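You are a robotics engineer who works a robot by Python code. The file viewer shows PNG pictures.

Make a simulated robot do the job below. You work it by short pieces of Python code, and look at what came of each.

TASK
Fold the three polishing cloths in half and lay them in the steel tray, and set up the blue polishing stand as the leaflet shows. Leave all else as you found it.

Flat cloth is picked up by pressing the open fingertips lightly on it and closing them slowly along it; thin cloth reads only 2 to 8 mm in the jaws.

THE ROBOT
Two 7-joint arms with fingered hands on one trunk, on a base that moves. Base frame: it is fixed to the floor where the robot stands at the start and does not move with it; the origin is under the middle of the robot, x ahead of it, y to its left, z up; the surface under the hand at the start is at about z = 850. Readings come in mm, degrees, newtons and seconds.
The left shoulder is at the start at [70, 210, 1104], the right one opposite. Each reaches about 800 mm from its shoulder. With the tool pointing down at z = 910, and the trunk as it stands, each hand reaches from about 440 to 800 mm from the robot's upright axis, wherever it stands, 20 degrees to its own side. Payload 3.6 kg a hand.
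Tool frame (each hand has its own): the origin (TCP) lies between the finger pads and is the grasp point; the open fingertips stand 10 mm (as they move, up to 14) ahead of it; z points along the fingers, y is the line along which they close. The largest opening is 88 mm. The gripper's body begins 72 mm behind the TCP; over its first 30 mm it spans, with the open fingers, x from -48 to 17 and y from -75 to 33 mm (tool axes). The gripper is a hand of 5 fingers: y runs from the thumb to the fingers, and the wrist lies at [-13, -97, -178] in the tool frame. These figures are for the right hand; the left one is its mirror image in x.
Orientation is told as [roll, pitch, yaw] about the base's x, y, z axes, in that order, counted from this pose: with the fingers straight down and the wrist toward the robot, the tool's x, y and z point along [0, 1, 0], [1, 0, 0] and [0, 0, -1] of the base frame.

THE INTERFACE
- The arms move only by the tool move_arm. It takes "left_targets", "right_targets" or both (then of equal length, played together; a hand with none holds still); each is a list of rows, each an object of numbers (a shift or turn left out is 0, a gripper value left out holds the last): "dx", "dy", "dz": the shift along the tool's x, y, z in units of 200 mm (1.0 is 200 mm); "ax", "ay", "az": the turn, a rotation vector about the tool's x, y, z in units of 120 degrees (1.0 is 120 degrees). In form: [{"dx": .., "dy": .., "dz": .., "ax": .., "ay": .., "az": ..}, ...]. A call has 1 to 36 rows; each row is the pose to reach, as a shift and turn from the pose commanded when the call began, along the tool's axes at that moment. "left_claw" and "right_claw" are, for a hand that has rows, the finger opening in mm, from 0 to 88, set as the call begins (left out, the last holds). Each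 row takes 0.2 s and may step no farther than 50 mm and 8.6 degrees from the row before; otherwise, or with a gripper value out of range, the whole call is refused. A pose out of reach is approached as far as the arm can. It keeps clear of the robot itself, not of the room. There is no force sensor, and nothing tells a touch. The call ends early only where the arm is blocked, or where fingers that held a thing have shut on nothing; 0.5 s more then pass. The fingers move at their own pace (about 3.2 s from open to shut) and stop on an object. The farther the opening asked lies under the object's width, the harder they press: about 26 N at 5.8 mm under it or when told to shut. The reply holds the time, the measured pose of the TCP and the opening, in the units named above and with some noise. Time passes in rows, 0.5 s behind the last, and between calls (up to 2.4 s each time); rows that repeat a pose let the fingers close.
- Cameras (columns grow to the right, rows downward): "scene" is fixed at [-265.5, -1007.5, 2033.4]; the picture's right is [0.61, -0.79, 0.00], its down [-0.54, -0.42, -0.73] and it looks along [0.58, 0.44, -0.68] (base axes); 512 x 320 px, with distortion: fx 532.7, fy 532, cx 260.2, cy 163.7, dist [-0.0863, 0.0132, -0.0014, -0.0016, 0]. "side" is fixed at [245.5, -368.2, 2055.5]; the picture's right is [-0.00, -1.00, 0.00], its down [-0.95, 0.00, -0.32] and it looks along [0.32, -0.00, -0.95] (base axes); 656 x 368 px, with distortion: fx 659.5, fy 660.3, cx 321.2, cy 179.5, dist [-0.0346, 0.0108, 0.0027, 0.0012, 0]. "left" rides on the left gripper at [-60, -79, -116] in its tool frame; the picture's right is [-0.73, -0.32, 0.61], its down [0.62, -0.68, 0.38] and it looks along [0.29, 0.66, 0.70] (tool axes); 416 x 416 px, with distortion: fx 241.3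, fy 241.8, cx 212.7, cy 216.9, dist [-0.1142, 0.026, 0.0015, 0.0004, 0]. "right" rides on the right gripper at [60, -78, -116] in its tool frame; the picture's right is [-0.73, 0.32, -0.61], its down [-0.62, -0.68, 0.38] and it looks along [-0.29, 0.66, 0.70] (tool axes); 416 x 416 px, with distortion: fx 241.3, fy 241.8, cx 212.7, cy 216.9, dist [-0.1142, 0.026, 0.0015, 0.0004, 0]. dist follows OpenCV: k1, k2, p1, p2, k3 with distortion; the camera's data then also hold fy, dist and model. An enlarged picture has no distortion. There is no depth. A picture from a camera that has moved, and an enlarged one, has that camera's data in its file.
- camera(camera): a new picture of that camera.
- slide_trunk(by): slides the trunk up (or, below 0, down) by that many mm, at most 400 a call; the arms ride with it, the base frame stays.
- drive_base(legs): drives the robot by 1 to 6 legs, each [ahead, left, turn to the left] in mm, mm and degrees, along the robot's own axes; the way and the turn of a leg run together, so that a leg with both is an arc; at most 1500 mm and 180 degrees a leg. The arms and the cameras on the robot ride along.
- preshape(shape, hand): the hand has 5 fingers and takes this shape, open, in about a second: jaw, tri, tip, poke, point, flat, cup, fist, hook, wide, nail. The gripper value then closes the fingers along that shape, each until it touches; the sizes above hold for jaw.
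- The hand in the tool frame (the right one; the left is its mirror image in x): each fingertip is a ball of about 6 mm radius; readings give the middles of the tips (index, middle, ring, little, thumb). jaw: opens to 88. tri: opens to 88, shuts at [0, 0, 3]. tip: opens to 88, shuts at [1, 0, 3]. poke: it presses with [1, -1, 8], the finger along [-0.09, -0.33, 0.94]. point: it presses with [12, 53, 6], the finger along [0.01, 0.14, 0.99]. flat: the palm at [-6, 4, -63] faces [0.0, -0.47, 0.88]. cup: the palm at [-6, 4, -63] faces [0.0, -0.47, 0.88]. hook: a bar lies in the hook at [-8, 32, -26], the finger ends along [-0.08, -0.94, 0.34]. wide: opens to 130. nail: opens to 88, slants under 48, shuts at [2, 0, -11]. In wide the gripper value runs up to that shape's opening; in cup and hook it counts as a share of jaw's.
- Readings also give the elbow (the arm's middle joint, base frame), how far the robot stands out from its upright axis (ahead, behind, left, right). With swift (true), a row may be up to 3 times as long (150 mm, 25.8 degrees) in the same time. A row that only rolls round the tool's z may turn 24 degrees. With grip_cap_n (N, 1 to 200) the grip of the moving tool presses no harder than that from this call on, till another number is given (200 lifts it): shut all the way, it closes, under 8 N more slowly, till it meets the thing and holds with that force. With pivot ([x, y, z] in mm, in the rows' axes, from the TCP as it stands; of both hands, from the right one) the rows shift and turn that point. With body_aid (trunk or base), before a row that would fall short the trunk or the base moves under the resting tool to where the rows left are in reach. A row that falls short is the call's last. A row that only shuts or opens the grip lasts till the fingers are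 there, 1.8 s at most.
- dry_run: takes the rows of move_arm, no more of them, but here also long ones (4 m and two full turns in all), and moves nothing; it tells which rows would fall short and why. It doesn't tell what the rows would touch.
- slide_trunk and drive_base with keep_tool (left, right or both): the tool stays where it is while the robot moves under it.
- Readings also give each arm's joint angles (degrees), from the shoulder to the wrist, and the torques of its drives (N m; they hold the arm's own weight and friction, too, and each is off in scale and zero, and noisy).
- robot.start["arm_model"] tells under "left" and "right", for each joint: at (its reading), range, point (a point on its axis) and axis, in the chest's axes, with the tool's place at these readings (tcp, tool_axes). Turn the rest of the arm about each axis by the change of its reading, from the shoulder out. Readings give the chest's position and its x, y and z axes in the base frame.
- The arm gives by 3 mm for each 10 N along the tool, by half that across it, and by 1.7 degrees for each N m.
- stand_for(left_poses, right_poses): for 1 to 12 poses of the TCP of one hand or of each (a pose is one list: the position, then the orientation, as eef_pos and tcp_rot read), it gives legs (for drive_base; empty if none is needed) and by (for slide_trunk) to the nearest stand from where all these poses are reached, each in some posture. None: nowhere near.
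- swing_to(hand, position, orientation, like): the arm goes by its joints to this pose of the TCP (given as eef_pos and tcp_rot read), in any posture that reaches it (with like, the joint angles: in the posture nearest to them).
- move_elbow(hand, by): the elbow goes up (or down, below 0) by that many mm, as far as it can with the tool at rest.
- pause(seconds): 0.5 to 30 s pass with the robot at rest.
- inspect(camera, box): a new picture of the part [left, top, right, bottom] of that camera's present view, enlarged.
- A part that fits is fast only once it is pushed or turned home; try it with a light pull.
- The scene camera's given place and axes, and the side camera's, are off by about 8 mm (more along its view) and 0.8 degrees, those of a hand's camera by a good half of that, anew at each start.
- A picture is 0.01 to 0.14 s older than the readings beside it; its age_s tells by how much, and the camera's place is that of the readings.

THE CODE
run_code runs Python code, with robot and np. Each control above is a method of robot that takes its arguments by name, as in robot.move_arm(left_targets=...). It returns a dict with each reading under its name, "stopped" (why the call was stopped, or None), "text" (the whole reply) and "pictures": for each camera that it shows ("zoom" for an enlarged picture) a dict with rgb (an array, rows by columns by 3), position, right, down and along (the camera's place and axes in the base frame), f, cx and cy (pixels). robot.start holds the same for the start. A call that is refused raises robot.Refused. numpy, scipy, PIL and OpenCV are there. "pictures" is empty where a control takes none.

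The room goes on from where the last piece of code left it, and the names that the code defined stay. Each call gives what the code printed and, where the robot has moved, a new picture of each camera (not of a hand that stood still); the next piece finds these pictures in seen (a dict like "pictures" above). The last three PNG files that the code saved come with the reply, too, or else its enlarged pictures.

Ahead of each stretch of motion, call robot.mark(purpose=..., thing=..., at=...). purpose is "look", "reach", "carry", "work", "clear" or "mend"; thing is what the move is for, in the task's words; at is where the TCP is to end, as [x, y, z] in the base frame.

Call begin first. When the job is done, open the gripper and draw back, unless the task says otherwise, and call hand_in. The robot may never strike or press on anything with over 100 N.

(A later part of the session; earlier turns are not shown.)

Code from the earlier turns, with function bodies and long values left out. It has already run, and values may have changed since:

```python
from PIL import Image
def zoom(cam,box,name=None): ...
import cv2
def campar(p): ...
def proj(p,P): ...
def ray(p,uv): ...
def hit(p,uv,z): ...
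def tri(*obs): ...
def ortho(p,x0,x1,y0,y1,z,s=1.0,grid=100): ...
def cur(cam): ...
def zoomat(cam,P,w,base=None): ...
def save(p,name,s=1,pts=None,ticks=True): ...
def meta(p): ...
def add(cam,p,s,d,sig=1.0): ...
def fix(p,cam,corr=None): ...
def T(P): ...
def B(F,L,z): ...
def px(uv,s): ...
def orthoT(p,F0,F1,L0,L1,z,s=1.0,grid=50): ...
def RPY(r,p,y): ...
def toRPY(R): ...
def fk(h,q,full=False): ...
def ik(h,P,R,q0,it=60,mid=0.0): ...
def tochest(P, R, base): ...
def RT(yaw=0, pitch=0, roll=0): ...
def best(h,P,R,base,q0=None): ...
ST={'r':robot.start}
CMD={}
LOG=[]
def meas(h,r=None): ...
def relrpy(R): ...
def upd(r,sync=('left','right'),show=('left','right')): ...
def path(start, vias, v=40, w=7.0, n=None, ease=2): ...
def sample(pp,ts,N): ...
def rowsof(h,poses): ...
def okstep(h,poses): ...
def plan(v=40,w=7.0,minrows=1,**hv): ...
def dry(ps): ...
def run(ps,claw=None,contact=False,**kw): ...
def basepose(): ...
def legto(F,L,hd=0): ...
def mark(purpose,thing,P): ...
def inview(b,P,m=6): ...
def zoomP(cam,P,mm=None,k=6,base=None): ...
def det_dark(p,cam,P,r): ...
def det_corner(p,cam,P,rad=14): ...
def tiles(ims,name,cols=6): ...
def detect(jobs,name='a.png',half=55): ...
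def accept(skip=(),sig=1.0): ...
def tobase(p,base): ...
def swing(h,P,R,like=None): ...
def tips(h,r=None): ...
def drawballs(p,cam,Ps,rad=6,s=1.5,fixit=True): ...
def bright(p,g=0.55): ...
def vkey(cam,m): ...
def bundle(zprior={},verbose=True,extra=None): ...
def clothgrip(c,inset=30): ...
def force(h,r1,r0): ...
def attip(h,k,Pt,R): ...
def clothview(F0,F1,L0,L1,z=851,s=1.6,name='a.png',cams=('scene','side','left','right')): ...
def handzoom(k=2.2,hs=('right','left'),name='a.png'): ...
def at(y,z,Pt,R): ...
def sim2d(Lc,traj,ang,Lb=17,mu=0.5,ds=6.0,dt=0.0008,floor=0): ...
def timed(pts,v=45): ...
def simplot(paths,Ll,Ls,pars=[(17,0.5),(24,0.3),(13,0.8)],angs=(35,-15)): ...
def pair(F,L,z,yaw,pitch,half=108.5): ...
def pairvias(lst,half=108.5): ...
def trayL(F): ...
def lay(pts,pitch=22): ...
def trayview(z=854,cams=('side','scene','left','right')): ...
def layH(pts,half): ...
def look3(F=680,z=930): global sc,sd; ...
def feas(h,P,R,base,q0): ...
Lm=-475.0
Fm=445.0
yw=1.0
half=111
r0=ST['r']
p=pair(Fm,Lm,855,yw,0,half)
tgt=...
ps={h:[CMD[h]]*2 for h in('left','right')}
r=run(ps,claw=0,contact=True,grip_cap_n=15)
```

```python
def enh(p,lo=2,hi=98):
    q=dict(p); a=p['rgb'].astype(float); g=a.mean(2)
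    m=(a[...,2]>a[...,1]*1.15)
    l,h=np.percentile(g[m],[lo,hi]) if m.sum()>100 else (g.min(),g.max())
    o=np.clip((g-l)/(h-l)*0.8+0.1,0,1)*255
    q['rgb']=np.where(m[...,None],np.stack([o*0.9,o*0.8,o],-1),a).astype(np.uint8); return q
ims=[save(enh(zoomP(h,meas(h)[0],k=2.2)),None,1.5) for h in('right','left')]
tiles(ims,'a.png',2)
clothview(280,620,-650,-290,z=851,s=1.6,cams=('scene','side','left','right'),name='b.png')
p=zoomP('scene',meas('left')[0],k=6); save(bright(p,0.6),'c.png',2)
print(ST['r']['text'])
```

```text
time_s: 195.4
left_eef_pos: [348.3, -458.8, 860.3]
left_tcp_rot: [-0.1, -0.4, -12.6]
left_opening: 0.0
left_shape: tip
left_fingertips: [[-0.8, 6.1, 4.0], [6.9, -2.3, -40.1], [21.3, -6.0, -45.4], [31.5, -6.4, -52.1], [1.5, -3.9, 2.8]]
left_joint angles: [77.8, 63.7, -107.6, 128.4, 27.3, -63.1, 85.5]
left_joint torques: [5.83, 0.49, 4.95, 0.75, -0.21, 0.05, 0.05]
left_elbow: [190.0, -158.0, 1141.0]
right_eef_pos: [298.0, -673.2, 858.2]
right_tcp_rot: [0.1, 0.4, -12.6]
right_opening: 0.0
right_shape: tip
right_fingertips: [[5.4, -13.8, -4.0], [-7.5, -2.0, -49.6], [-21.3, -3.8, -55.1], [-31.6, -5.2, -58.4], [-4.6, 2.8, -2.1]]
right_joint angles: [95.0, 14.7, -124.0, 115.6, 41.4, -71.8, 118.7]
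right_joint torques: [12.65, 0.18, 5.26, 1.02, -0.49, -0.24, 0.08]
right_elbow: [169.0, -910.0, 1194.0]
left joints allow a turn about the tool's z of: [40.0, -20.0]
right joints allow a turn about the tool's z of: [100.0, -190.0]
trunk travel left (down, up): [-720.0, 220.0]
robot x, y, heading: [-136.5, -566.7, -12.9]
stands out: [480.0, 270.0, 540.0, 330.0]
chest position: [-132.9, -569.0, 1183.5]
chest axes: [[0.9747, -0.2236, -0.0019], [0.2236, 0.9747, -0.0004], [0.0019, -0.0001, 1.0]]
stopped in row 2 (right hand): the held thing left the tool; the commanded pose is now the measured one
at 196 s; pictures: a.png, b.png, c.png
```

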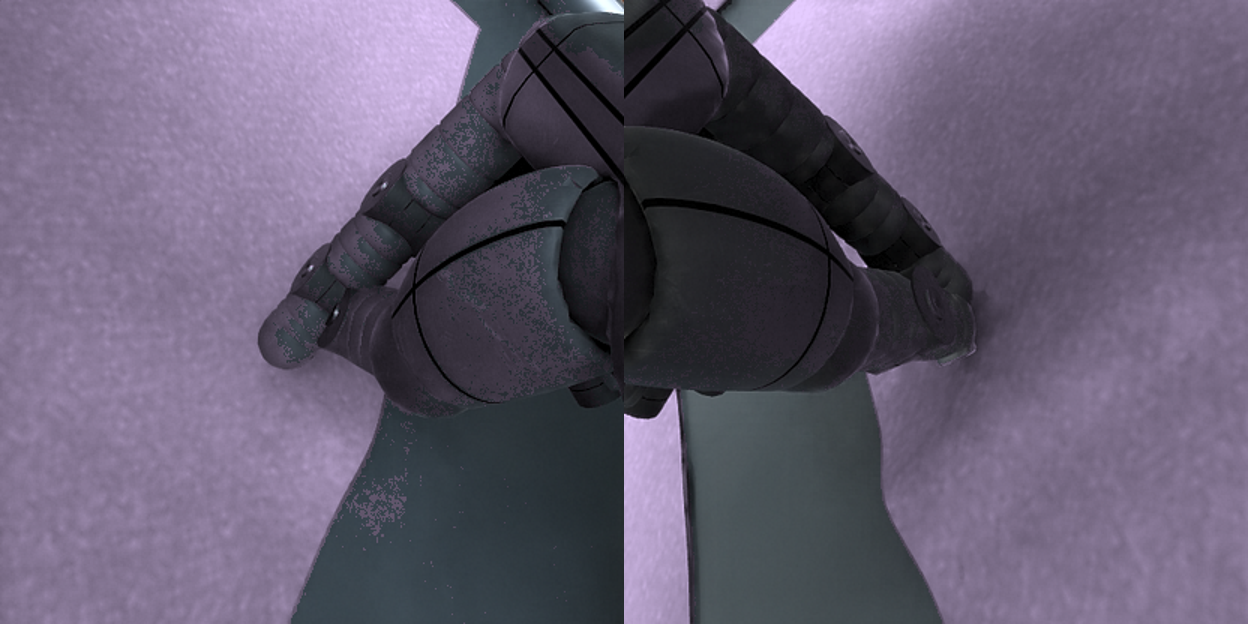

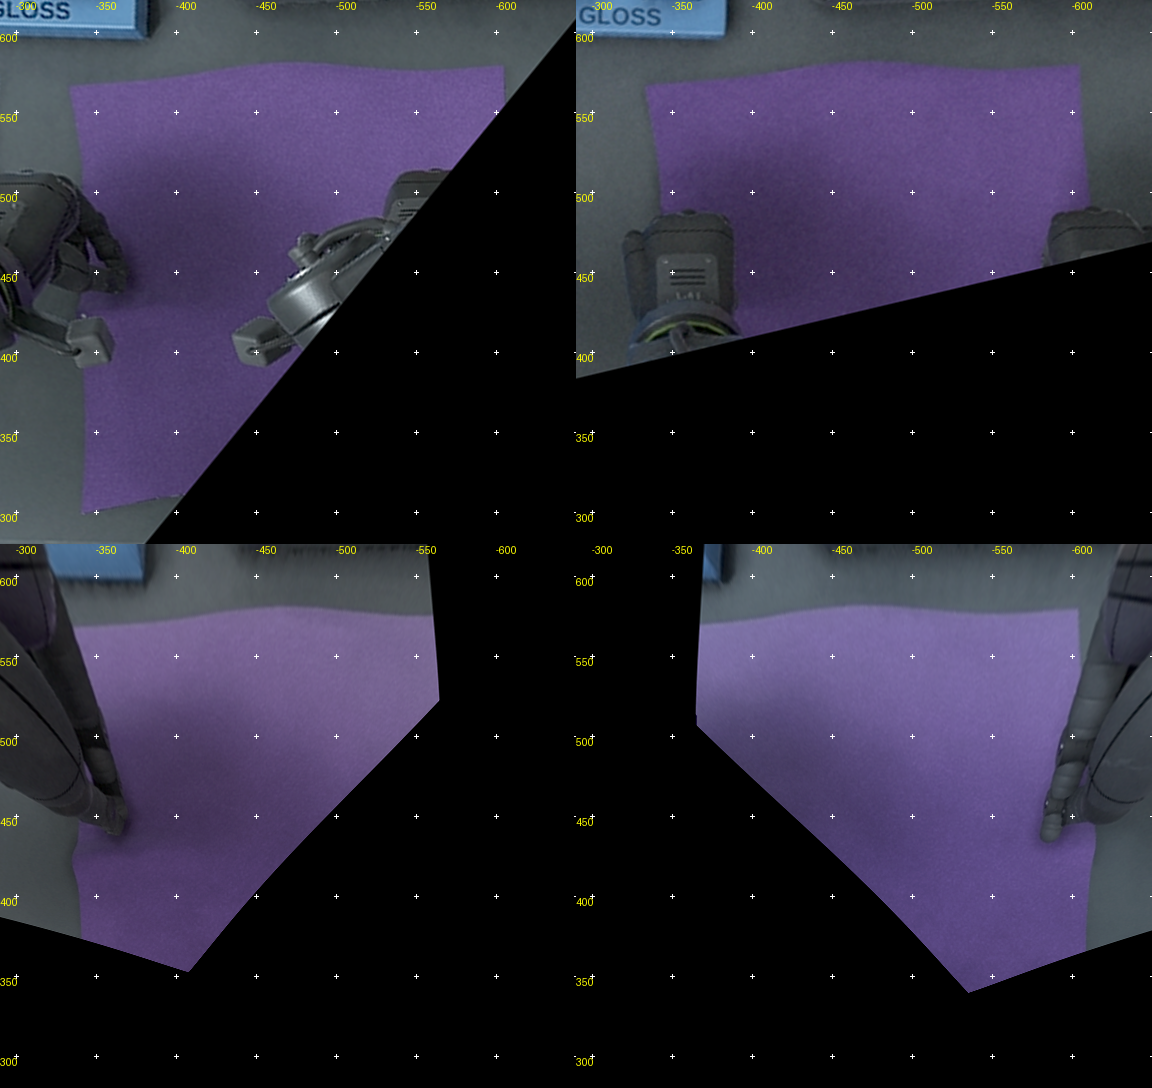

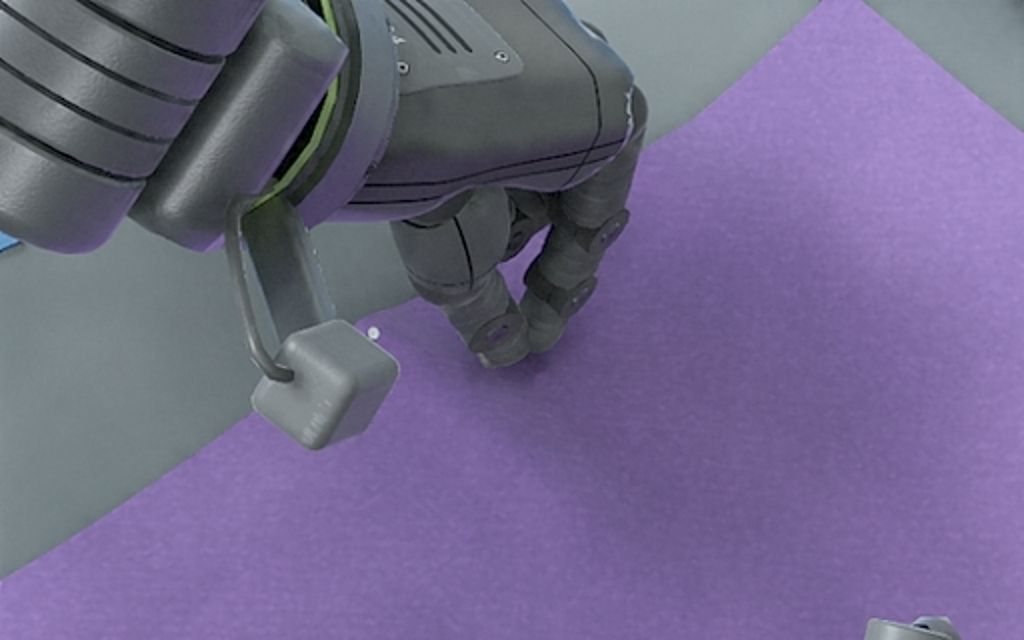

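```python
for i,r in enumerate(LOG):
    if 'left_eef_pos' not in r: continue
    s=f"{i} t={r['time_s']} {'STOP' if r['stopped'] else ''}"
    for h in('left','right'):
        P,R=meas(h,r); ft=r[h+'_fingertips']
        s+=f" | {h[0]} {r[h+'_shape']} {T(P).round(1).tolist()} ypr{np.round(relrpy(R),1).tolist()} o={r[h+'_opening']} i{ft[0]} t{ft[4]}"
    print(s)
```

```text
.2]
23 t=75.0  | l tip [499.6, 295.0, 1062.3] ypr[2.8, 19.8, -0.2] o=3.4 i[-1.4, 0.9, 1.4] t[0.1, -11.0, 1.9] | r tip [509.4, 77.1, 1062.6] ypr[2.7, 20.0, 0.1] o=3.4 i[2.5, 1.0, 2.8] t[-0.9, -10.0, 2.1]
24 t=82.4  | l tip [627.9, -467.4, 1062.3] ypr[3.1, 19.8, -0.2] o=3.4 i[-1.4, 0.9, 1.4] t[0.1, -11.0, 1.9] | r tip [638.2, -684.9, 1062.3] ypr[3.1, 20.0, 0.1] o=3.4 i[2.5, 1.0, 2.8] t[-2.5, -10.1, 1.4]
25 t=86.3  | l tip [669.3, -500.9, 973.4] ypr[2.6, 22.0, 0.0] o=3.4 i[-1.4, 0.9, 1.4] t[0.1, -11.0, 1.9] | r tip [678.8, -717.7, 973.1] ypr[2.5, 21.9, -0.2] o=3.2 i[2.5, 1.0, 2.8] t[-2.5, -10.1, 1.4]
26 t=90.2  | l tip [759.3, -496.2, 874.7] ypr[2.5, 23.0, 0.1] o=3.4 i[-1.4, 0.9, 1.4] t[0.1, -11.0, 1.9] | r tip [769.8, -712.6, 875.0] ypr[2.9, 23.1, 0.1] o=3.2 i[2.5, 1.0, 2.8] t[-2.5, -10.1, 1.4]
27 t=92.8  | l tip [648.6, -502.4, 1040.5] ypr[2.8, 20.2, -0.1] o=3.4 i[-1.4, 0.9, 1.4] t[0.1, -11.0, 1.9] | r tip [659.0, -719.1, 1041.3] ypr[2.6, 20.1, 0.1] o=3.2 i[2.5, 1.0, 2.8] t[-2.5, -10.1, 1.4]
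28 t=100.3  | l tip [790.0, -494.6, 894.8] ypr[2.6, 24.8, 0.1] o=3.4 i[-1.4, 0.9, 1.4] t[0.1, -11.0, 1.9] | r tip [800.0, -712.6, 895.2] ypr[2.6, 24.8, 0.0] o=3.1 i[2.5, 1.0, 2.8] t[-2.5, -10.1, 1.4]
29 t=102.9  | l tip [806.1, -495.4, 886.6] ypr[2.6, 32.9, 0.0] o=0.4 i[-1.4, 0.9, 1.4] t[0.6, -9.7, 3.4] | r tip [815.4, -710.8, 886.4] ypr[2.8, 33.2, -0.1] o=3.1 i[2.5, 1.0, 2.8] t[-2.5, -10.1, 1.4]
30 t=106.6  | l tip [706.3, -499.0, 902.5] ypr[2.8, 2.0, -0.3] o=33.0 i[-0.2, 21.4, 2.3] t[0.2, -22.9, 3.2] | r tip [716.9, -716.3, 903.2] ypr[2.5, 1.9, 0.0] o=31.4 i[-0.2, 22.7, 3.3] t[0.1, -23.0, 2.4]
31 t=108.5  | l tip [723.8, -500.9, 863.6] ypr[2.7, 0.4, 0.2] o=23.7 i[0.1, 17.6, 2.6] t[0.0, -17.1, 1.3] | r tip [735.9, -719.6, 864.7] ypr[2.5, 0.3, 0.1] o=18.5 i[0.7, 15.3, 4.2] t[0.7, -15.6, 2.4]
32 t=109.8  | l tip [723.2, -501.1, 864.1] ypr[2.6, 1.2, 0.1] o=0.0 i[-1.0, 6.3, 4.3] t[-0.3, -7.1, 2.8] | r tip [735.2, -718.5, 865.3] ypr[2.6, 2.4, 0.2] o=0.0 i[0.6, 4.1, 3.5] t[0.1, -4.5, 2.8]
33 t=111.5  | l tip [724.0, -501.3, 863.9] ypr[2.6, 1.3, 0.1] o=0.0 i[-1.1, 4.0, 3.9] t[-0.3, -7.1, 2.8] | r tip [734.8, -719.8, 864.3] ypr[2.7, 2.8, -0.1] o=30.2 i[-0.4, 21.1, 2.8] t[2.2, -19.8, 0.1]
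34 t=113.5  | l tip [723.7, -501.3, 864.0] ypr[2.6, 1.3, 0.1] o=0.0 i[-1.1, 4.0, 3.9] t[-1.7, -7.0, 3.2] | r tip [735.3, -719.5, 865.3] ypr[2.6, 0.1, 0.0] o=20.2 i[-0.5, 16.5, 3.6] t[-0.8, -21.0, 3.6]
35 t=114.8  | l tip [723.6, -501.2, 863.9] ypr[2.6, 1.3, 0.1] o=0.0 i[-1.1, 4.0, 3.9] t[-1.7, -7.0, 3.2] | r tip [735.4, -719.0, 865.2] ypr[2.7, 0.3, 0.0] o=0.0 i[0.6, 4.9, 4.3] t[-1.2, -8.3, 3.3]
36 t=116.9  | l tip [722.2, -500.7, 915.6] ypr[2.6, 4.0, 0.2] o=0.0 i[-1.1, 4.0, 3.9] t[-1.7, -7.0, 3.2] | r tip [733.0, -720.5, 914.6] ypr[2.5, 3.7, 0.0] o=0.0 i[2.4, 2.2, 3.0] t[-0.3, -7.8, 2.4]
37 t=119.9  | l tip [656.1, -499.7, 1135.8] ypr[2.7, 15.2, 0.1] o=0.0 i[-1.1, 4.0, 3.9] t[-1.7, -7.0, 3.2] | r tip [665.9, -719.6, 1136.0] ypr[2.7, 15.2, 0.0] o=0.0 i[2.4, 2.2, 3.0] t[-0.3, -7.8, 2.4]
38 t=125.2  | l tip [800.3, -493.5, 971.5] ypr[2.4, 25.7, 0.1] o=0.0 i[-1.1, 4.0, 3.9] t[-1.7, -7.0, 3.2] | r tip [811.1, -712.6, 972.1] ypr[3.0, 25.9, -0.1] o=0.0 i[2.4, 2.2, 3.0] t[-0.3, -7.8, 2.4]
39 t=127.9  | l tip [702.2, -498.3, 893.6] ypr[2.8, 4.2, -0.3] o=0.0 i[-1.1, 4.0, 3.9] t[-1.7, -7.0, 3.2] | r tip [711.5, -717.2, 894.0] ypr[2.3, 4.1, 0.0] o=0.0 i[2.4, 2.2, 3.0] t[-1.2, -7.8, 3.2]
40 t=131.2  | l tip [817.6, -493.3, 966.5] ypr[2.4, 32.8, 0.4] o=0.0 i[-1.1, 4.0, 3.9] t[0.2, -7.1, 2.4] | r tip [826.8, -712.3, 965.9] ypr[2.6, 33.1, -0.1] o=0.0 i[2.4, 2.2, 3.0] t[-1.2, -7.8, 3.2]
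41 t=134.7  | l tip [702.4, -497.7, 891.5] ypr[2.7, 2.3, -0.5] o=0.0 i[-1.5, 2.7, 2.5] t[-1.0, -8.0, 3.7] | r tip [713.2, -717.5, 892.0] ypr[2.7, 2.0, 0.1] o=0.0 i[2.4, 2.2, 3.0] t[-1.2, -7.8, 3.2]
42 t=137.4  | l tip [825.2, -493.4, 957.3] ypr[2.3, 34.7, 0.2] o=0.0 i[-1.5, 2.7, 2.5] t[-0.5, -7.2, 2.8] | r tip [835.0, -711.3, 957.9] ypr[2.7, 35.1, 0.1] o=0.0 i[2.4, 2.2, 3.0] t[-1.2, -7.8, 3.2]
43 t=140.3  | l tip [710.9, -497.3, 886.0] ypr[2.9, 0.2, 0.0] o=0.0 i[-1.7, 3.3, 3.5] t[-0.6, -7.9, 3.1] | r tip [721.5, -717.6, 886.5] ypr[2.6, -0.1, 0.1] o=0.0 i[2.4, 2.2, 3.0] t[-1.2, -7.8, 3.2]
44 t=142.3  | l tip [698.6, -497.4, 871.2] ypr[2.4, -3.0, 0.2] o=0.0 i[-1.7, 3.3, 3.5] t[-0.6, -7.9, 3.1] | r tip [708.6, -718.1, 871.1] ypr[2.6, -3.1, 0.0] o=0.0 i[2.4, 2.2, 3.0] t[-1.2, -7.8, 3.2]
45 t=144.5  | l tip [687.3, -498.0, 932.2] ypr[2.9, 2.0, -0.1] o=28.1 i[-0.5, 19.1, 3.2] t[-0.5, -19.4, 1.8] | r tip [696.6, -718.6, 933.2] ypr[2.9, 1.9, -0.1] o=26.7 i[0.0, 18.6, 3.2] t[0.0, -19.8, 3.2]
46 t=147.0  | l tip [684.8, -501.7, 864.7] ypr[2.9, 2.6, -0.1] o=18.8 i[0.0, 14.7, 2.6] t[-0.2, -16.7, 2.8] | r tip [701.7, -719.5, 868.8] ypr[2.9, 0.5, -0.0] o=22.5 i[-0.1, 17.0, 2.3] t[0.1, -18.5, 1.4]
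47 t=150.3  | l tip [684.6, -501.7, 865.0] ypr[3.0, 2.7, -0.1] o=0.0 i[-0.6, 5.5, 3.4] t[0.2, -5.5, 4.4] | r tip [701.8, -719.2, 868.8] ypr[2.9, 0.5, -0.0] o=0.0 i[0.6, 7.6, 4.4] t[-0.3, -4.5, 3.9]
48 t=151.8  | l tip [700.1, -500.7, 893.9] ypr[3.0, 5.0, 0.1] o=0.0 i[-0.6, 5.5, 3.4] t[0.2, -5.5, 4.4] | r tip [714.9, -719.3, 893.8] ypr[2.9, 5.3, 0.1] o=0.0 i[0.6, 7.6, 4.4] t[-0.3, -4.5, 3.9]
49 t=154.5  | l tip [827.5, -493.3, 946.9] ypr[2.4, 35.8, -0.0] o=0.0 i[-0.6, 5.5, 3.4] t[0.2, -5.5, 4.4] | r tip [837.3, -710.9, 947.2] ypr[2.5, 35.8, -0.1] o=0.0 i[1.9, 5.6, 4.3] t[-0.3, -4.5, 3.9]
50 t=158.1  | l tip [720.9, -497.6, 871.4] ypr[2.7, 2.3, 0.0] o=0.0 i[-0.6, 5.5, 3.4] t[0.2, -5.5, 4.4] | r tip [730.3, -717.1, 872.2] ypr[2.5, 2.3, 0.2] o=0.0 i[1.9, 5.6, 4.3] t[-0.3, -4.5, 3.9]
51 t=159.7  | l tip [694.9, -498.8, 886.0] ypr[3.1, -2.9, 0.1] o=0.0 i[-0.6, 5.5, 3.4] t[0.2, -5.5, 4.4] | r tip [710.8, -718.9, 886.3] ypr[3.1, -3.2, -0.2] o=0.0 i[1.9, 5.6, 4.3] t[-1.2, -3.8, 4.6]
52 t=162.4  | l tip [813.8, -492.4, 1126.2] ypr[2.8, 34.7, -0.5] o=0.0 i[-0.6, 4.6, 4.6] t[0.5, -6.0, 3.1] | r tip [823.2, -712.6, 1126.0] ypr[2.8, 34.9, 0.2] o=0.0 i[1.9, 5.6, 4.3] t[-1.2, -3.8, 4.6]
53 t=169.5  | l tip [605.1, -501.8, 895.1] ypr[2.7, 8.1, 0.1] o=0.0 i[0.1, 4.9, 4.5] t[-0.2, -5.1, 4.9] | r tip [615.4, -721.7, 896.0] ypr[2.3, 7.8, -0.1] o=0.0 i[1.9, 5.6, 4.3] t[-1.2, -3.8, 4.6]
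54 t=172.7  | l tip [686.8, -502.3, 863.2] ypr[-0.4, 0.2, 0.1] o=25.2 i[0.1, 17.0, 3.4] t[0.2, -18.0, 2.2] | r tip [685.1, -723.1, 861.7] ypr[-0.3, 0.2, 0.1] o=22.3 i[1.3, 6.7, -0.5] t[1.1, -7.4, -1.3]
55 t=174.6  | l tip [686.2, -502.2, 861.9] ypr[-0.4, 0.3, 0.0] o=9.8 i[-0.4, 5.9, 2.0] t[-0.3, -6.3, 0.7] | r tip [685.3, -722.4, 863.1] ypr[-0.3, 0.4, 0.2] o=9.2 i[0.7, 6.6, 1.8] t[0.6, -5.1, 0.9]
56 t=176.3  | l tip [683.6, -501.7, 900.3] ypr[-0.0, 3.8, 0.2] o=8.3 i[-2.8, 6.2, 1.9] t[-1.6, -6.1, 0.3] | r tip [685.4, -723.2, 900.4] ypr[0.1, 4.2, -0.0] o=6.2 i[0.7, 6.6, 1.8] t[-0.3, -5.8, 1.7]
57 t=179.9  | l tip [800.7, -492.5, 1018.0] ypr[2.5, 28.1, 0.1] o=5.0 i[-2.1, 4.7, 2.1] t[1.9, -4.9, 1.2] | r tip [810.6, -714.0, 1017.6] ypr[2.9, 27.9, -0.1] o=5.0 i[0.7, 6.6, 1.8] t[0.6, -5.1, 1.2]
58 t=185.2  | l tip [660.5, -499.3, 870.7] ypr[2.8, 14.9, -0.1] o=5.0 i[-2.1, 4.7, 2.1] t[1.9, -4.9, 1.2] | r tip [670.6, -720.4, 870.4] ypr[2.2, 15.3, 0.2] o=5.0 i[0.7, 6.6, 1.8] t[0.6, -5.1, 1.2]
59 t=187.4  | l tip [631.2, -500.1, 942.9] ypr[2.7, 8.0, 0.0] o=27.4 i[-0.3, 18.0, 3.1] t[0.1, -20.8, 2.5] | r tip [642.3, -721.1, 944.0] ypr[2.9, 8.2, -0.2] o=27.2 i[-0.3, 18.8, 2.6] t[-0.3, -20.7, 1.9]
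60 t=190.5  | l tip [443.7, -363.5, 871.3] ypr[0.9, 0.3, -0.0] o=21.4 i[-0.3, 17.0, 4.1] t[-0.1, -18.5, 3.3] | r tip [446.9, -586.4, 872.2] ypr[0.9, -0.2, 0.2] o=22.7 i[0.0, 16.1, 3.3] t[0.8, -17.7, 2.0]
61 t=191.8  | l tip [443.5, -364.3, 859.7] ypr[0.9, 0.3, -0.1] o=23.2 i[0.0, 18.4, 3.4] t[1.1, -18.6, 2.6] | r tip [446.6, -585.3, 860.4] ypr[0.9, 0.3, -0.0] o=23.8 i[0.4, 17.9, 2.7] t[0.8, -17.7, 2.0]
62 t=195.4 STOP | l tip [445.8, -364.8, 860.3] ypr[0.9, 0.4, -0.1] o=0.0 i[-0.8, 6.1, 4.0] t[1.5, -3.9, 2.8] | r tip [446.9, -585.0, 858.2] ypr[0.9, -0.4, 0.1] o=0.0 i[5.4, -13.8, -4.0] t[-4.6, 2.8, -2.1]
at 196 s; pictures: none, as the robot has not moved
```

```python
for i,r in enumerate(LOG[:24]):
    if 'left_eef_pos' not in r: continue
    s=f"{i} t={r['time_s']} {'STOP' if r['stopped'] else ''}"
    for h in('left','right'):
        P,R=meas(h,r); ft=r[h+'_fingertips']
        s+=f" | {h[0]} {r[h+'_shape']} {T(P).round(1).tolist()} ypr{np.round(relrpy(R),1).tolist()} o={r[h+'_opening']} i{ft[0]} t{ft[4]}"
    print(s)
print(robot.start['text'][:3000])
```

```text
0 t=2.1  | l jaw [434.8, 90.6, 1164.3] ypr[0.2, 0.1, 0.0] o=87.6 i[-5.1, 48.6, 1.9] t[-0.2, -50.8, 0.9] | r jaw [226.6, -263.2, 1025.3] ypr[0.2, -0.1, 0.0] o=87.6 i[4.4, 49.1, 1.9] t[0.6, -49.9, 0.8]
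1 t=3.7  | l jaw [435.6, 88.7, 1243.3] ypr[0.2, -0.0, 0.1] o=87.6 i[-5.1, 48.6, 1.9] t[-0.2, -50.8, 0.9] | r jaw [227.2, -264.7, 1104.1] ypr[0.2, -0.1, 0.1] o=87.6 i[4.4, 49.1, 1.9] t[0.6, -49.9, 0.8]
2 t=7.5  | l jaw [454.6, 290.1, 934.7] ypr[0.5, -0.0, -0.1] o=87.8 i[-5.1, 48.6, 1.9] t[-0.2, -50.8, 0.9] | r jaw [227.0, -264.4, 1104.6] ypr[0.2, -0.1, 0.1] o=87.6 i[4.4, 49.1, 1.9] t[0.6, -49.9, 0.8]
3 t=11.8  | l jaw [454.0, 291.5, 935.1] ypr[0.5, -0.0, -0.1] o=87.8 i[-5.1, 48.6, 1.9] t[-0.2, -50.8, 0.9] | r jaw [454.5, 80.8, 934.5] ypr[0.4, -0.0, 0.0] o=87.8 i[4.4, 49.1, 1.9] t[0.6, -49.9, 0.8]
4 t=14.1  | l jaw [454.8, 291.4, 871.6] ypr[0.0, -0.1, -0.0] o=64.3 i[-4.9, 37.6, 2.8] t[-0.4, -39.1, 2.2] | r jaw [454.1, 84.1, 872.3] ypr[0.4, -0.0, 0.0] o=62.7 i[5.2, 38.1, 3.3] t[0.2, -39.4, 2.3]
5 t=15.0  | l jaw [454.1, 291.6, 860.1] ypr[0.0, -0.1, -0.0] o=64.4 i[-4.9, 37.6, 2.8] t[-0.4, -39.1, 2.2] | r jaw [454.8, 84.2, 860.4] ypr[-0.1, 0.1, -0.0] o=62.7 i[5.2, 38.1, 3.3] t[0.2, -39.4, 2.3]
6 t=21.0  | l jaw [454.7, 291.2, 859.2] ypr[0.0, -0.0, 0.0] o=0.0 i[-5.0, -5.7, 0.0] t[4.2, 11.2, -3.6] | r jaw [455.8, 83.9, 860.6] ypr[-0.1, 0.1, 0.1] o=0.0 i[5.7, 1.9, 2.8] t[-0.5, 6.0, 0.7]
7 t=26.6  | l jaw [454.5, 291.5, 860.2] ypr[0.0, 0.1, 0.0] o=65.4 i[-5.1, 42.2, 3.0] t[-0.3, -40.2, 1.3] | r jaw [454.8, 84.7, 860.6] ypr[0.0, 0.2, 0.0] o=63.8 i[4.0, 33.0, 4.5] t[0.6, -35.9, 3.0]
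8 t=30.0  | l jaw [383.6, 268.9, 869.4] ypr[0.0, 14.8, -0.2] o=67.1 i[-4.3, 39.2, 3.1] t[-0.7, -40.7, 2.1] | r jaw [423.1, 69.8, 869.2] ypr[-0.4, 14.7, 0.4] o=64.7 i[4.1, 39.5, 3.4] t[1.4, -39.7, 0.4]
9 t=31.8  | l tip [383.7, 267.8, 870.2] ypr[0.0, 14.7, -0.0] o=75.7 i[0.7, 48.2, 1.8] t[-0.2, -41.2, 3.0] | r jaw [423.2, 68.3, 869.2] ypr[-0.3, 14.7, 0.2] o=66.6 i[4.1, 39.5, 3.4] t[-1.4, -46.6, -1.2]
10 t=36.2  | l tip [436.5, 281.7, 912.5] ypr[-0.1, 2.1, 0.1] o=65.0 i[-0.4, 36.2, 4.2] t[-0.1, -38.1, 2.7] | r jaw [428.8, 76.5, 905.6] ypr[-0.1, 1.9, -0.2] o=63.8 i[4.1, 39.5, 3.4] t[0.6, -40.2, 2.6]
11 t=37.1  | l tip [436.5, 281.7, 912.1] ypr[-0.1, 2.1, 0.1] o=65.0 i[-0.4, 36.2, 4.2] t[-0.1, -38.1, 2.7] | r tip [429.1, 76.7, 905.7] ypr[-0.1, 1.9, -0.2] o=81.9 i[1.3, 49.6, 2.1] t[0.4, -50.0, 0.9]
12 t=45.1  | l tip [428.3, 293.9, 885.2] ypr[0.1, 1.9, 0.1] o=65.0 i[-0.4, 36.2, 4.2] t[-0.1, -38.1, 2.7] | r tip [429.0, 76.2, 904.7] ypr[-0.1, 1.9, -0.2] o=80.8 i[1.0, 48.0, 2.0] t[0.4, -50.0, 0.9]
13 t=48.0  | l tip [438.7, 277.3, 866.1] ypr[0.1, -10.6, -0.1] o=63.3 i[-0.6, 35.3, 4.1] t[-0.1, -38.1, 2.7] | r tip [428.6, 76.1, 904.9] ypr[-0.1, 1.9, -0.2] o=80.8 i[1.0, 48.0, 2.0] t[0.4, -50.0, 0.9]
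14 t=50.5  | l tip [475.6, 295.9, 865.7] ypr[0.0, -10.6, -0.1] o=63.4 i[-0.6, 38.2, 2.7] t[-0.1, -38.1, 2.7] | r tip [428.2, 76.1, 905.2] ypr[-0.1, 1.9, -0.2] o=80.8 i[1.0, 48.0, 2.0] t[0.4, -50.0, 0.9]
15 t=53.5  | l tip [425.3, 296.2, 860.0] ypr[0.7, 1.2, -0.2] o=61.7 i[0.1, 36.0, 3.1] t[-0.1, -38.1, 2.7] | r tip [429.0, 74.8, 860.7] ypr[0.4, 1.2, 0.2] o=58.7 i[-0.1, 36.5, 2.7] t[0.0, -36.0, 3.2]
16 t=55.3  | l tip [443.5, 295.9, 859.4] ypr[0.7, 0.7, -0.2] o=13.9 i[-2.0, 1.9, 0.7] t[-0.1, -15.7, 0.9] | r tip [446.6, 74.7, 859.2] ypr[0.8, 0.4, 0.2] o=12.5 i[2.2, 4.0, 2.2] t[0.4, -10.2, 1.9]
17 t=58.5  | l tip [466.9, 298.0, 865.9] ypr[0.1, -10.5, -0.3] o=59.6 i[0.3, 36.4, 3.3] t[-0.3, -36.2, 2.6] | r tip [468.5, 80.1, 867.9] ypr[-0.1, -10.0, 0.2] o=58.8 i[-1.1, 36.3, 2.7] t[-0.4, -36.5, 2.0]
18 t=60.5  | l tip [466.4, 298.4, 865.5] ypr[0.1, -10.5, -0.2] o=58.0 i[0.3, 36.4, 3.3] t[-0.3, -36.2, 2.6] | r tip [506.5, 79.7, 866.5] ypr[-0.1, -10.4, 0.1] o=58.4 i[-0.3, 35.1, 2.4] t[-0.4, -36.5, 2.0]
19 t=62.8  | l tip [524.0, 299.1, 865.5] ypr[0.0, -10.5, -0.3] o=58.8 i[-0.4, 36.4, 3.3] t[-0.3, -36.2, 2.6] | r tip [567.8, 79.9, 866.8] ypr[-0.1, -10.2, 0.1] o=61.6 i[0.4, 36.5, 2.7] t[-0.4, -36.5, 2.0]
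20 t=65.5  | l tip [466.7, 292.0, 858.8] ypr[3.3, -0.1, -0.0] o=58.9 i[-0.4, 36.4, 3.3] t[0.0, -36.4, 1.7] | r tip [483.6, 79.9, 859.7] ypr[3.2, -0.0, 0.2] o=60.3 i[0.4, 36.5, 2.7] t[-0.4, -36.5, 2.0]
21 t=68.5  | l tip [465.6, 291.7, 858.6] ypr[3.3, 0.1, 0.0] o=10.5 i[-3.3, 2.0, 0.0] t[-1.2, -10.7, 0.9] | r tip [481.9, 79.7, 858.7] ypr[3.2, -0.1, 0.2] o=15.3 i[3.7, 1.5, -0.2] t[0.9, -11.0, 0.6]
22 t=70.2  | l tip [467.2, 294.4, 900.0] ypr[3.3, 0.1, 0.1] o=3.2 i[-2.2, 0.7, 0.8] t[0.1, -11.0, 1.9] | r tip [483.0, 77.4, 899.1] ypr[3.2, -0.1, 0.1] o=5.7 i[2.7, 0.5, 0.2] t[-1.4, -11.1, 2.2]
23 t=75.0  | l tip [499.6, 295.0, 1062.3] ypr[2.8, 19.8, -0.2] o=3.4 i[-1.4, 0.9, 1.4] t[0.1, -11.0, 1.9] | r tip [509.4, 77.1, 1062.6] ypr[2.7, 20.0, 0.1] o=3.4 i[2.5, 1.0, 2.8] t[-0.9, -10.0, 2.1]
time_s: 0.0
left_eef_pos: [561.9, -94.5, 1163.3]
left_tcp_rot: [0.0, -0.1, 0.0]
left_opening: 87.6
left_shape: jaw
left_fingertips: [[-5.1, 48.6, 1.9], [9.0, 49.8, 2.7], [22.7, 50.3, -0.3], [35.7, 48.4, -15.9], [-0.2, -50.8, 0.9]]
left_joint angles: [139.5, -7.3, -121.9, 62.0, -61.5, 67.8, -119.8]
left_joint torques: [9.13, 3.56, 4.1, -3.13, -0.53, -0.23, 0.06]
left_elbow: [277.0, 147.0, 1323.0]
right_eef_pos: [352.3, -446.8, 1024.5]
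right_tcp_rot: [0.0, 0.0, 0.0]
right_opening: 87.6
right_shape: jaw
right_fingertips: [[4.4, 49.1, 1.9], [-8.7, 50.6, 3.3], [-22.8, 50.4, -0.1], [-35.4, 48.4, -16.2], [0.6, -49.9, 0.8]]
right_joint angles: [-63.8, 69.6, 91.8, 126.1, 88.0, -81.0, 15.9]
right_joint torques: [2.19, 5.25, 5.13, 0.06, -0.13, 0.48, 0.03]
right_elbow: [-2.0, -508.0, 1070.0]
trunk travel left (down, up): [-640.0, 300.0]
robot x, y, heading: [2.5, 3.8, -0.1]
stands out: [620.0, 270.0, 270.0, 570.0]
chest position: [2.0, -2.3, 1104.1]
chest axes: [[1.0, 0.0, -0.0018], [0.0, 1.0, 0.0021], [0.0018, -0.0021, 1.0]]
at 196 s; pictures: none, as the robot has not moved
```

```python
p=zoomP('left',B(410,-339,853),k=3.2); im1=save(enh(p),None,1.5)
p2=zoomP('right',B(415,-612,853),k=3.2); im2=save(enh(p2),None,1.5)
tiles([im2,im1],'a.png',2)
# far edge profile from the side camera
ps_=[fix(zoomP('side',B(578,L,851),k=6),'side') for L in(-400,-540)]
def edgeprof(p,F0,F1,L0,L1,z=851,s=4):
    im=np.array(orthoT(p,F0,F1,L0,L1,z,s,grid=0)).astype(float)
    v=(im[...,2]+im[...,0])/2-im[...,1]
    v=cv2.GaussianBlur(v,(0,0),1.0)
    top=np.median(v[:8],0); bot=np.median(v[-8:],0)
    w=np.clip((v-top)/(bot-top+1e-6),0,1)
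    return L1-np.arange(v.shape[1])/s, F0+w.sum(0)/s
from PIL import ImageDraw
img=Image.new('RGB',(1200,500),'white'); dr=ImageDraw.Draw(img)
for p_,(L0,L1),c in zip(ps_,[(-475,-338),(-604,-465)],['red','blue']):
    Ls,Fs=edgeprof(p_,555,595,L0,L1)
    for L,F in zip(Ls,Fs): dr.point([((-330-L)*4.2,(590-F)*18)],fill=c)
for L in range(-340,-610,-20): dr.text(((-330-L)*4.2,0),str(L),fill='black')
img.save('b.png')
p=zoomP('side',B(720,-605,858),k=3); save(bright(p,0.7),'c.png',1.8)
```

```text
at 196 s; pictures: a.png, b.png, c.png
```

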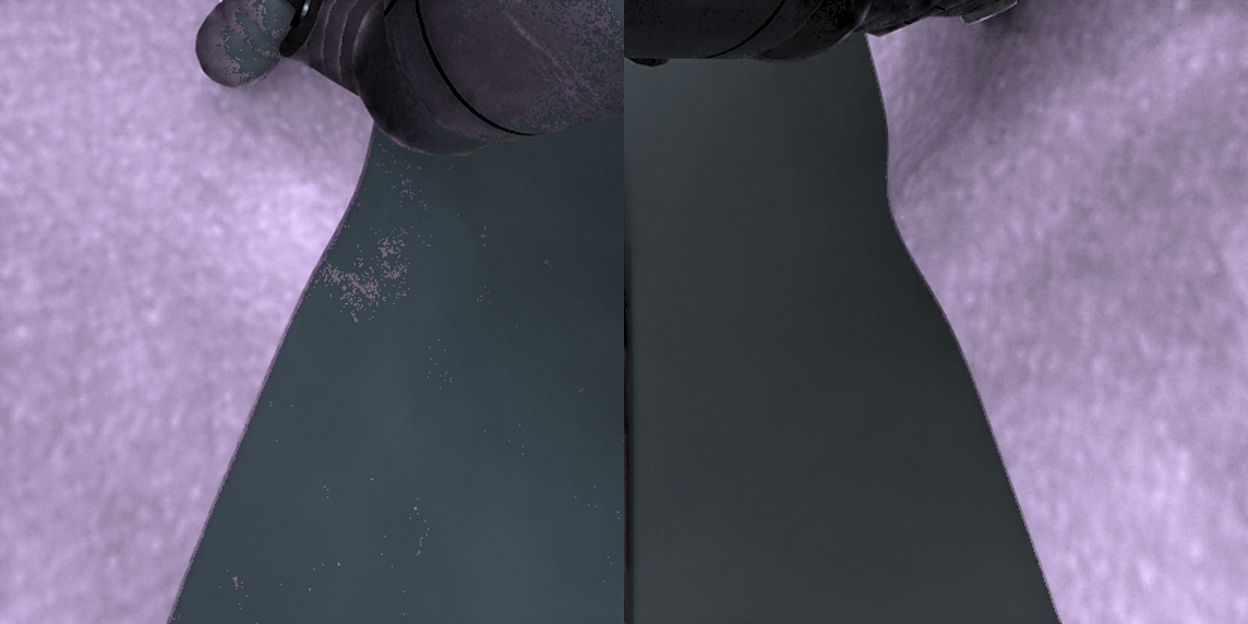

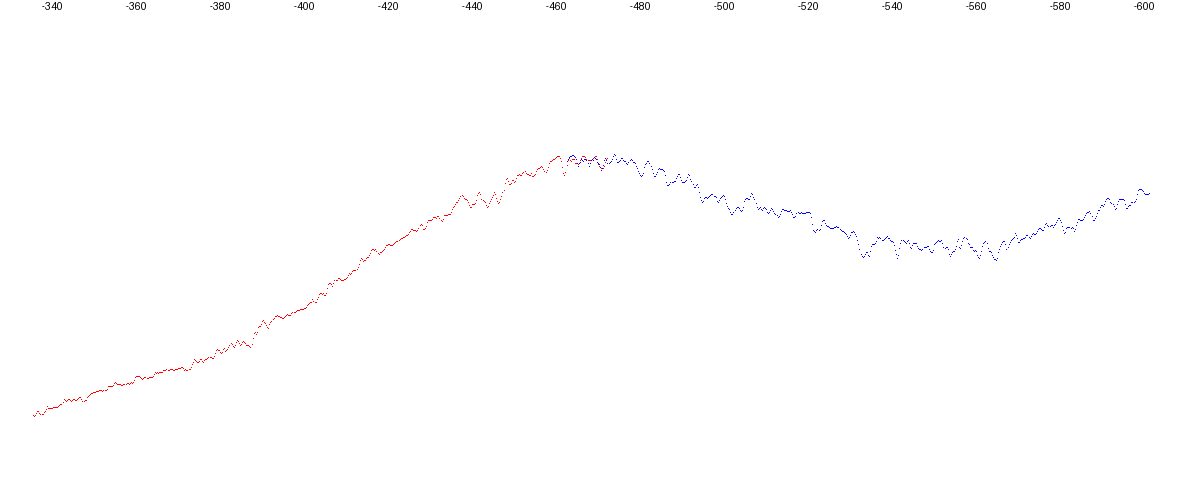

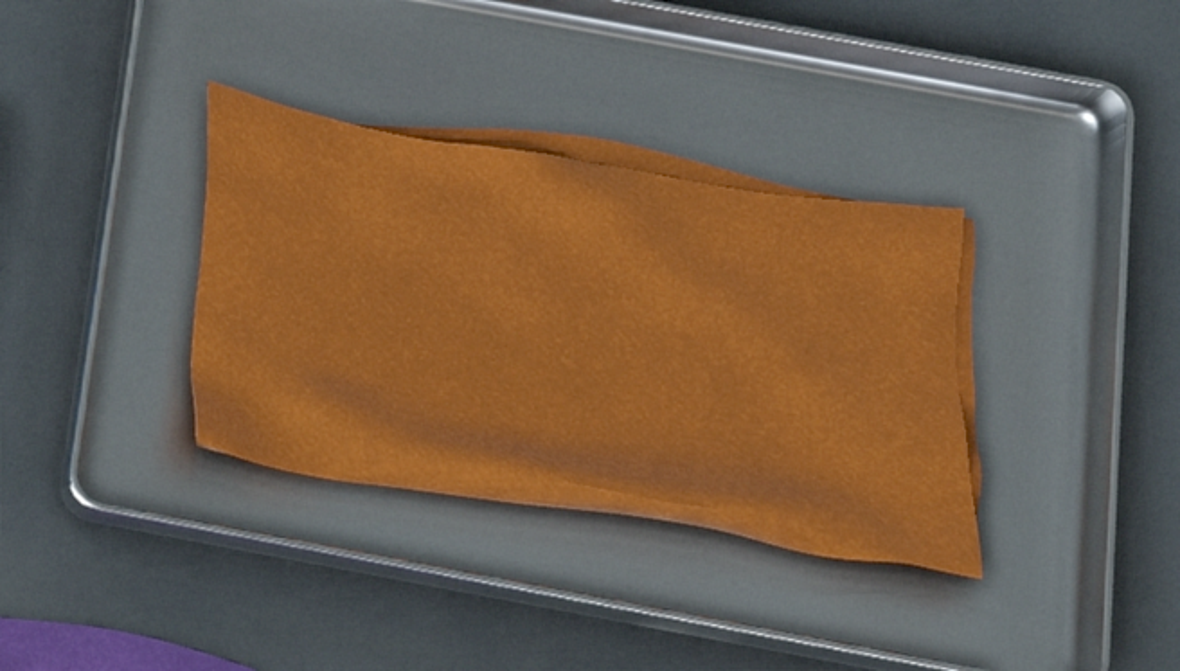

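```python
def maskedge(p,side):
    a=p['rgb'].astype(float); v=(a[...,2]+a[...,0])/2-a[...,1]
    v=cv2.GaussianBlur(v,(0,0),1.2); out=[]
    for y in range(5,a.shape[0]-5,6):
        row=v[y]; thr=(np.percentile(row,10)+np.percentile(row,90))/2
        m=row>thr
        idx=np.where(m[1:]!=m[:-1])[0]
        if len(idx)>=1: out.append((idx[-1] if side=='L' else idx[0],y))
    return out
pl=fix(zoomP('left',B(405,-339,853),k=2.6),'left')
for uv in maskedge(pl,'L')[::2]:
    P=T(hit(pl,uv,851))
    o=T(pl['position']); d=P-o
    t=(-340.5-o[1])/d[1]; Q=o+t*d
    print(uv,P[:2].round(1),Q.round(1))
psn=fix(zoomP('scene',B(410,-339,853),k=6),'scene'); save(bright(psn,0.6),'a.png',2)
```

```text
(np.int64(243), 5) [ 449.6 -370. ] [ 494.  -340.5  779.4]
(np.int64(253), 17) [ 444.9 -371.2] [ 489.3 -340.5  774.9]
(np.int64(254), 29) [ 442. -370.] [ 481.9 -340.5  779.4]
(np.int64(256), 41) [ 438.9 -369.1] [ 475.3 -340.5  782.7]
(np.int64(250), 53) [ 437.1 -366.3] [ 467.4 -340.5  792.8]
(np.int64(247), 65) [ 434.9 -364.2] [ 460.8 -340.5  799.4]
(np.int64(163), 77) [ 446.2 -339.3] [ 445.1 -340.5  852.9]
(np.int64(166), 89) [ 442.7 -339. ] [ 441.4 -340.5  853.2]
(np.int64(170), 101) [ 439.  -339.1] [ 437.9 -340.5  853.1]
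(np.int64(172), 113) [ 435.9 -338.6] [ 434.4 -340.5  853.9]
(np.int64(174), 125) [ 432.7 -338.1] [ 431.  -340.5  854.6]
(np.int64(175), 137) [ 429.9 -337.3] [ 427.7 -340.5  855.7]
(np.int64(175), 149) [ 427.2 -336.2] [ 424.5 -340.5  857.2]
(np.int64(175), 161) [ 424.6 -335.1] [ 421.4 -340.5  858.7]
(np.int64(177), 173) [ 421.7 -334.7] [ 418.5 -340.5  859.3]
(np.int64(182), 185) [ 418.6 -335.1] [ 415.7 -340.5  858.7]
(np.int64(189), 197) [ 415.2 -336.1] [ 413.1 -340.5  857.4]
(np.int64(196), 209) [ 412. -337.] [ 410.4 -340.5  856.1]
(np.int64(203), 221) [ 408.9 -337.9] [ 407.8 -340.5  854.8]
(np.int64(209), 233) [ 406.  -338.5] [ 405.3 -340.5  854. ]
(np.int64(214), 245) [ 403.3 -338.9] [ 402.7 -340.5  853.5]
(np.int64(219), 257) [ 400.7 -339.2] [ 400.3 -340.5  853. ]
(np.int64(224), 269) [ 398.2 -339.5] [ 397.9 -340.5  852.5]
(np.int64(228), 281) [ 395.8 -339.5] [ 395.5 -340.5  852.4]
(np.int64(232), 293) [ 393.5 -339.6] [ 393.2 -340.5  852.4]
(np.int64(237), 305) [ 391.1 -339.9] [ 391.  -340.5  851.9]
(np.int64(241), 317) [ 388.9 -339.9] [ 388.8 -340.5  851.8]
(np.int64(246), 329) [ 386.6 -340.2] [ 386.6 -340.5  851.4]
(np.int64(250), 341) [ 384.5 -340.3] [ 384.5 -340.5  851.3]
(np.int64(254), 353) [ 382.5 -340.3] [ 382.5 -340.5  851.3]
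(np.int64(258), 365) [ 380.5 -340.4] [ 380.5 -340.5  851.2]
(np.int64(263), 377) [ 378.5 -340.6] [ 378.5 -340.5  850.8]
(np.int64(267), 389) [ 376.5 -340.7] [ 376.5 -340.5  850.8]
(np.int64(271), 401) [ 374.7 -340.7] [ 374.7 -340.5  850.7]
at 196 s; pictures: a.png
```

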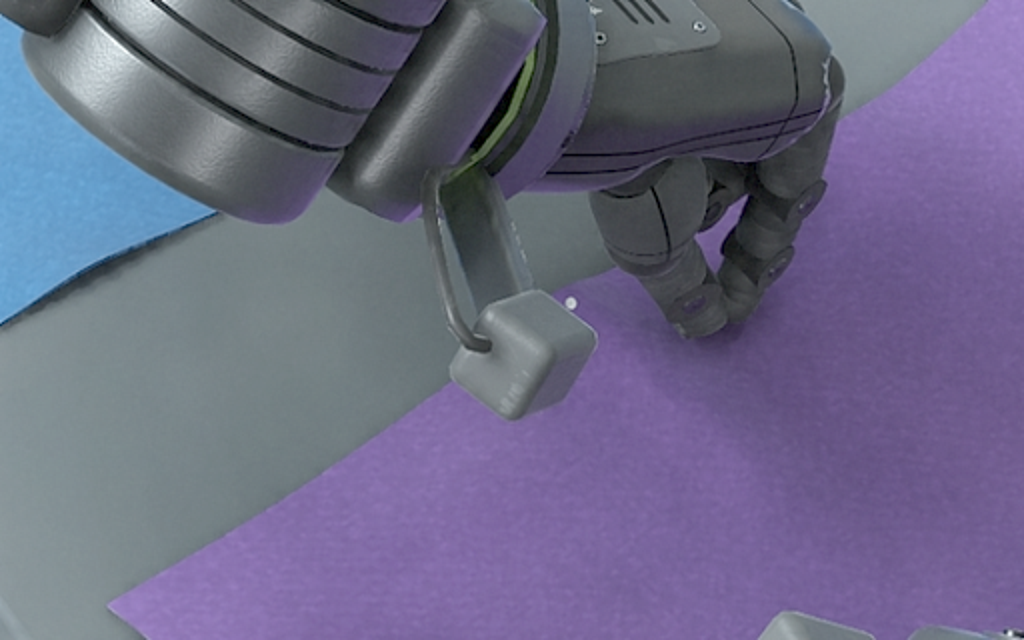

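```python
R2=RT(1.5,-0.3)
PL=B(435.3,-365,871); PR=B(442.8,-586.5,871)
mark('mend','purple polishing cloth',PR)
ps=plan(left=[(CMD['left'][0]+[0,0,8],R2,8),(PL,R2,6)],right=[(CMD['right'][0]+[0,0,9],R2,8),(PR,R2,6)])
print(len(ps['left']))
r=run(ps,claw=42,grip_cap_n=200)
print(r['left_fingertips'],r['right_fingertips'])
```

```text
3
  err left [-0.4  1.2 -1.7]
  err right [-0.4  1.1  0.8]
t 197.1 stopped None base [  -0.4 -582.8] 0.6 chest 1183.7
  left [ 434.9 -363.8  869.3] ypr [ 1.4 -0.1  0.2] open 40.9 q [78.0, 65.0, -107.0, 132.0, 28.0, -66.0, 86.0] elb [ 216. -106. 1144.] tq [6.45, 0.28, 6.9, 1.39, -0.46, 0.26, 0.05]
  right [ 442.4 -585.4  871.8] ypr [ 1.5 -0.4 -0. ] open 42.4 q [96.0, 16.0, -123.0, 118.0, 43.0, -73.0, 118.0] elb [ 376. -850. 1203.] tq [12.81, -0.12, 5.07, 0.54, -0.42, -0.19, 0.02]
  >> ["left joints allow a turn about the tool's z of: [50.0, -90.0]", "right joints allow a turn about the tool's z of: [100.0, -70.0]"]
[[0.4, 27.1, 3.8], [6.9, -2.3, -40.1], [21.1, -5.8, -47.2], [30.3, -6.7, -53.0], [0.2, -26.6, 2.6]] [[0.1, 27.6, 4.0], [-6.9, -2.8, -39.7], [-20.7, -4.5, -46.9], [-30.7, -7.8, -52.0], [-1.3, -28.2, 3.0]]
at 197 s; pictures: scene, right, left, side
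```

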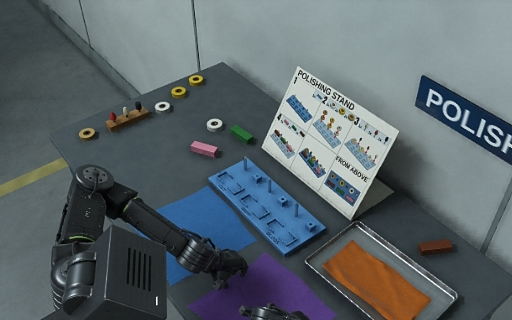

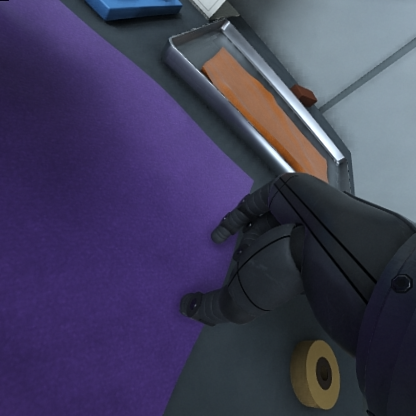

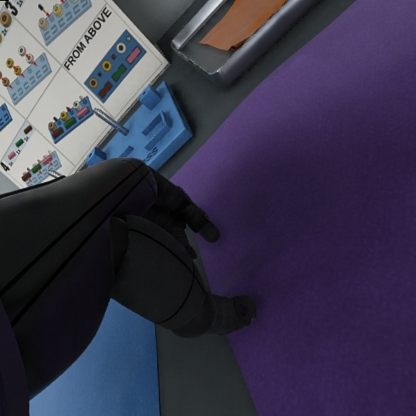

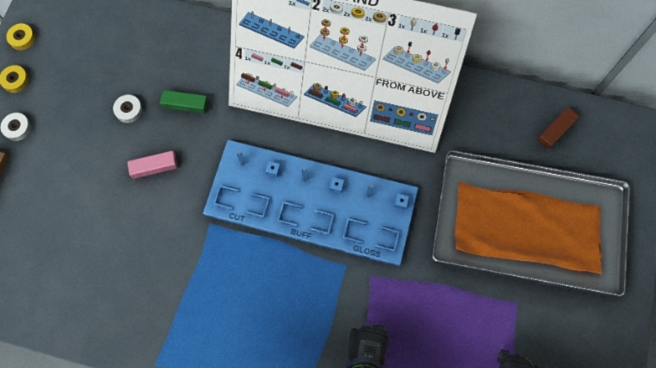

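```python
clothview(280,620,-650,-290,z=851,s=1.6,cams=('scene','side','left','right'),name='b.png')
handzoom(k=2)
```

```text
at 197 s; pictures: b.png, a.png
```

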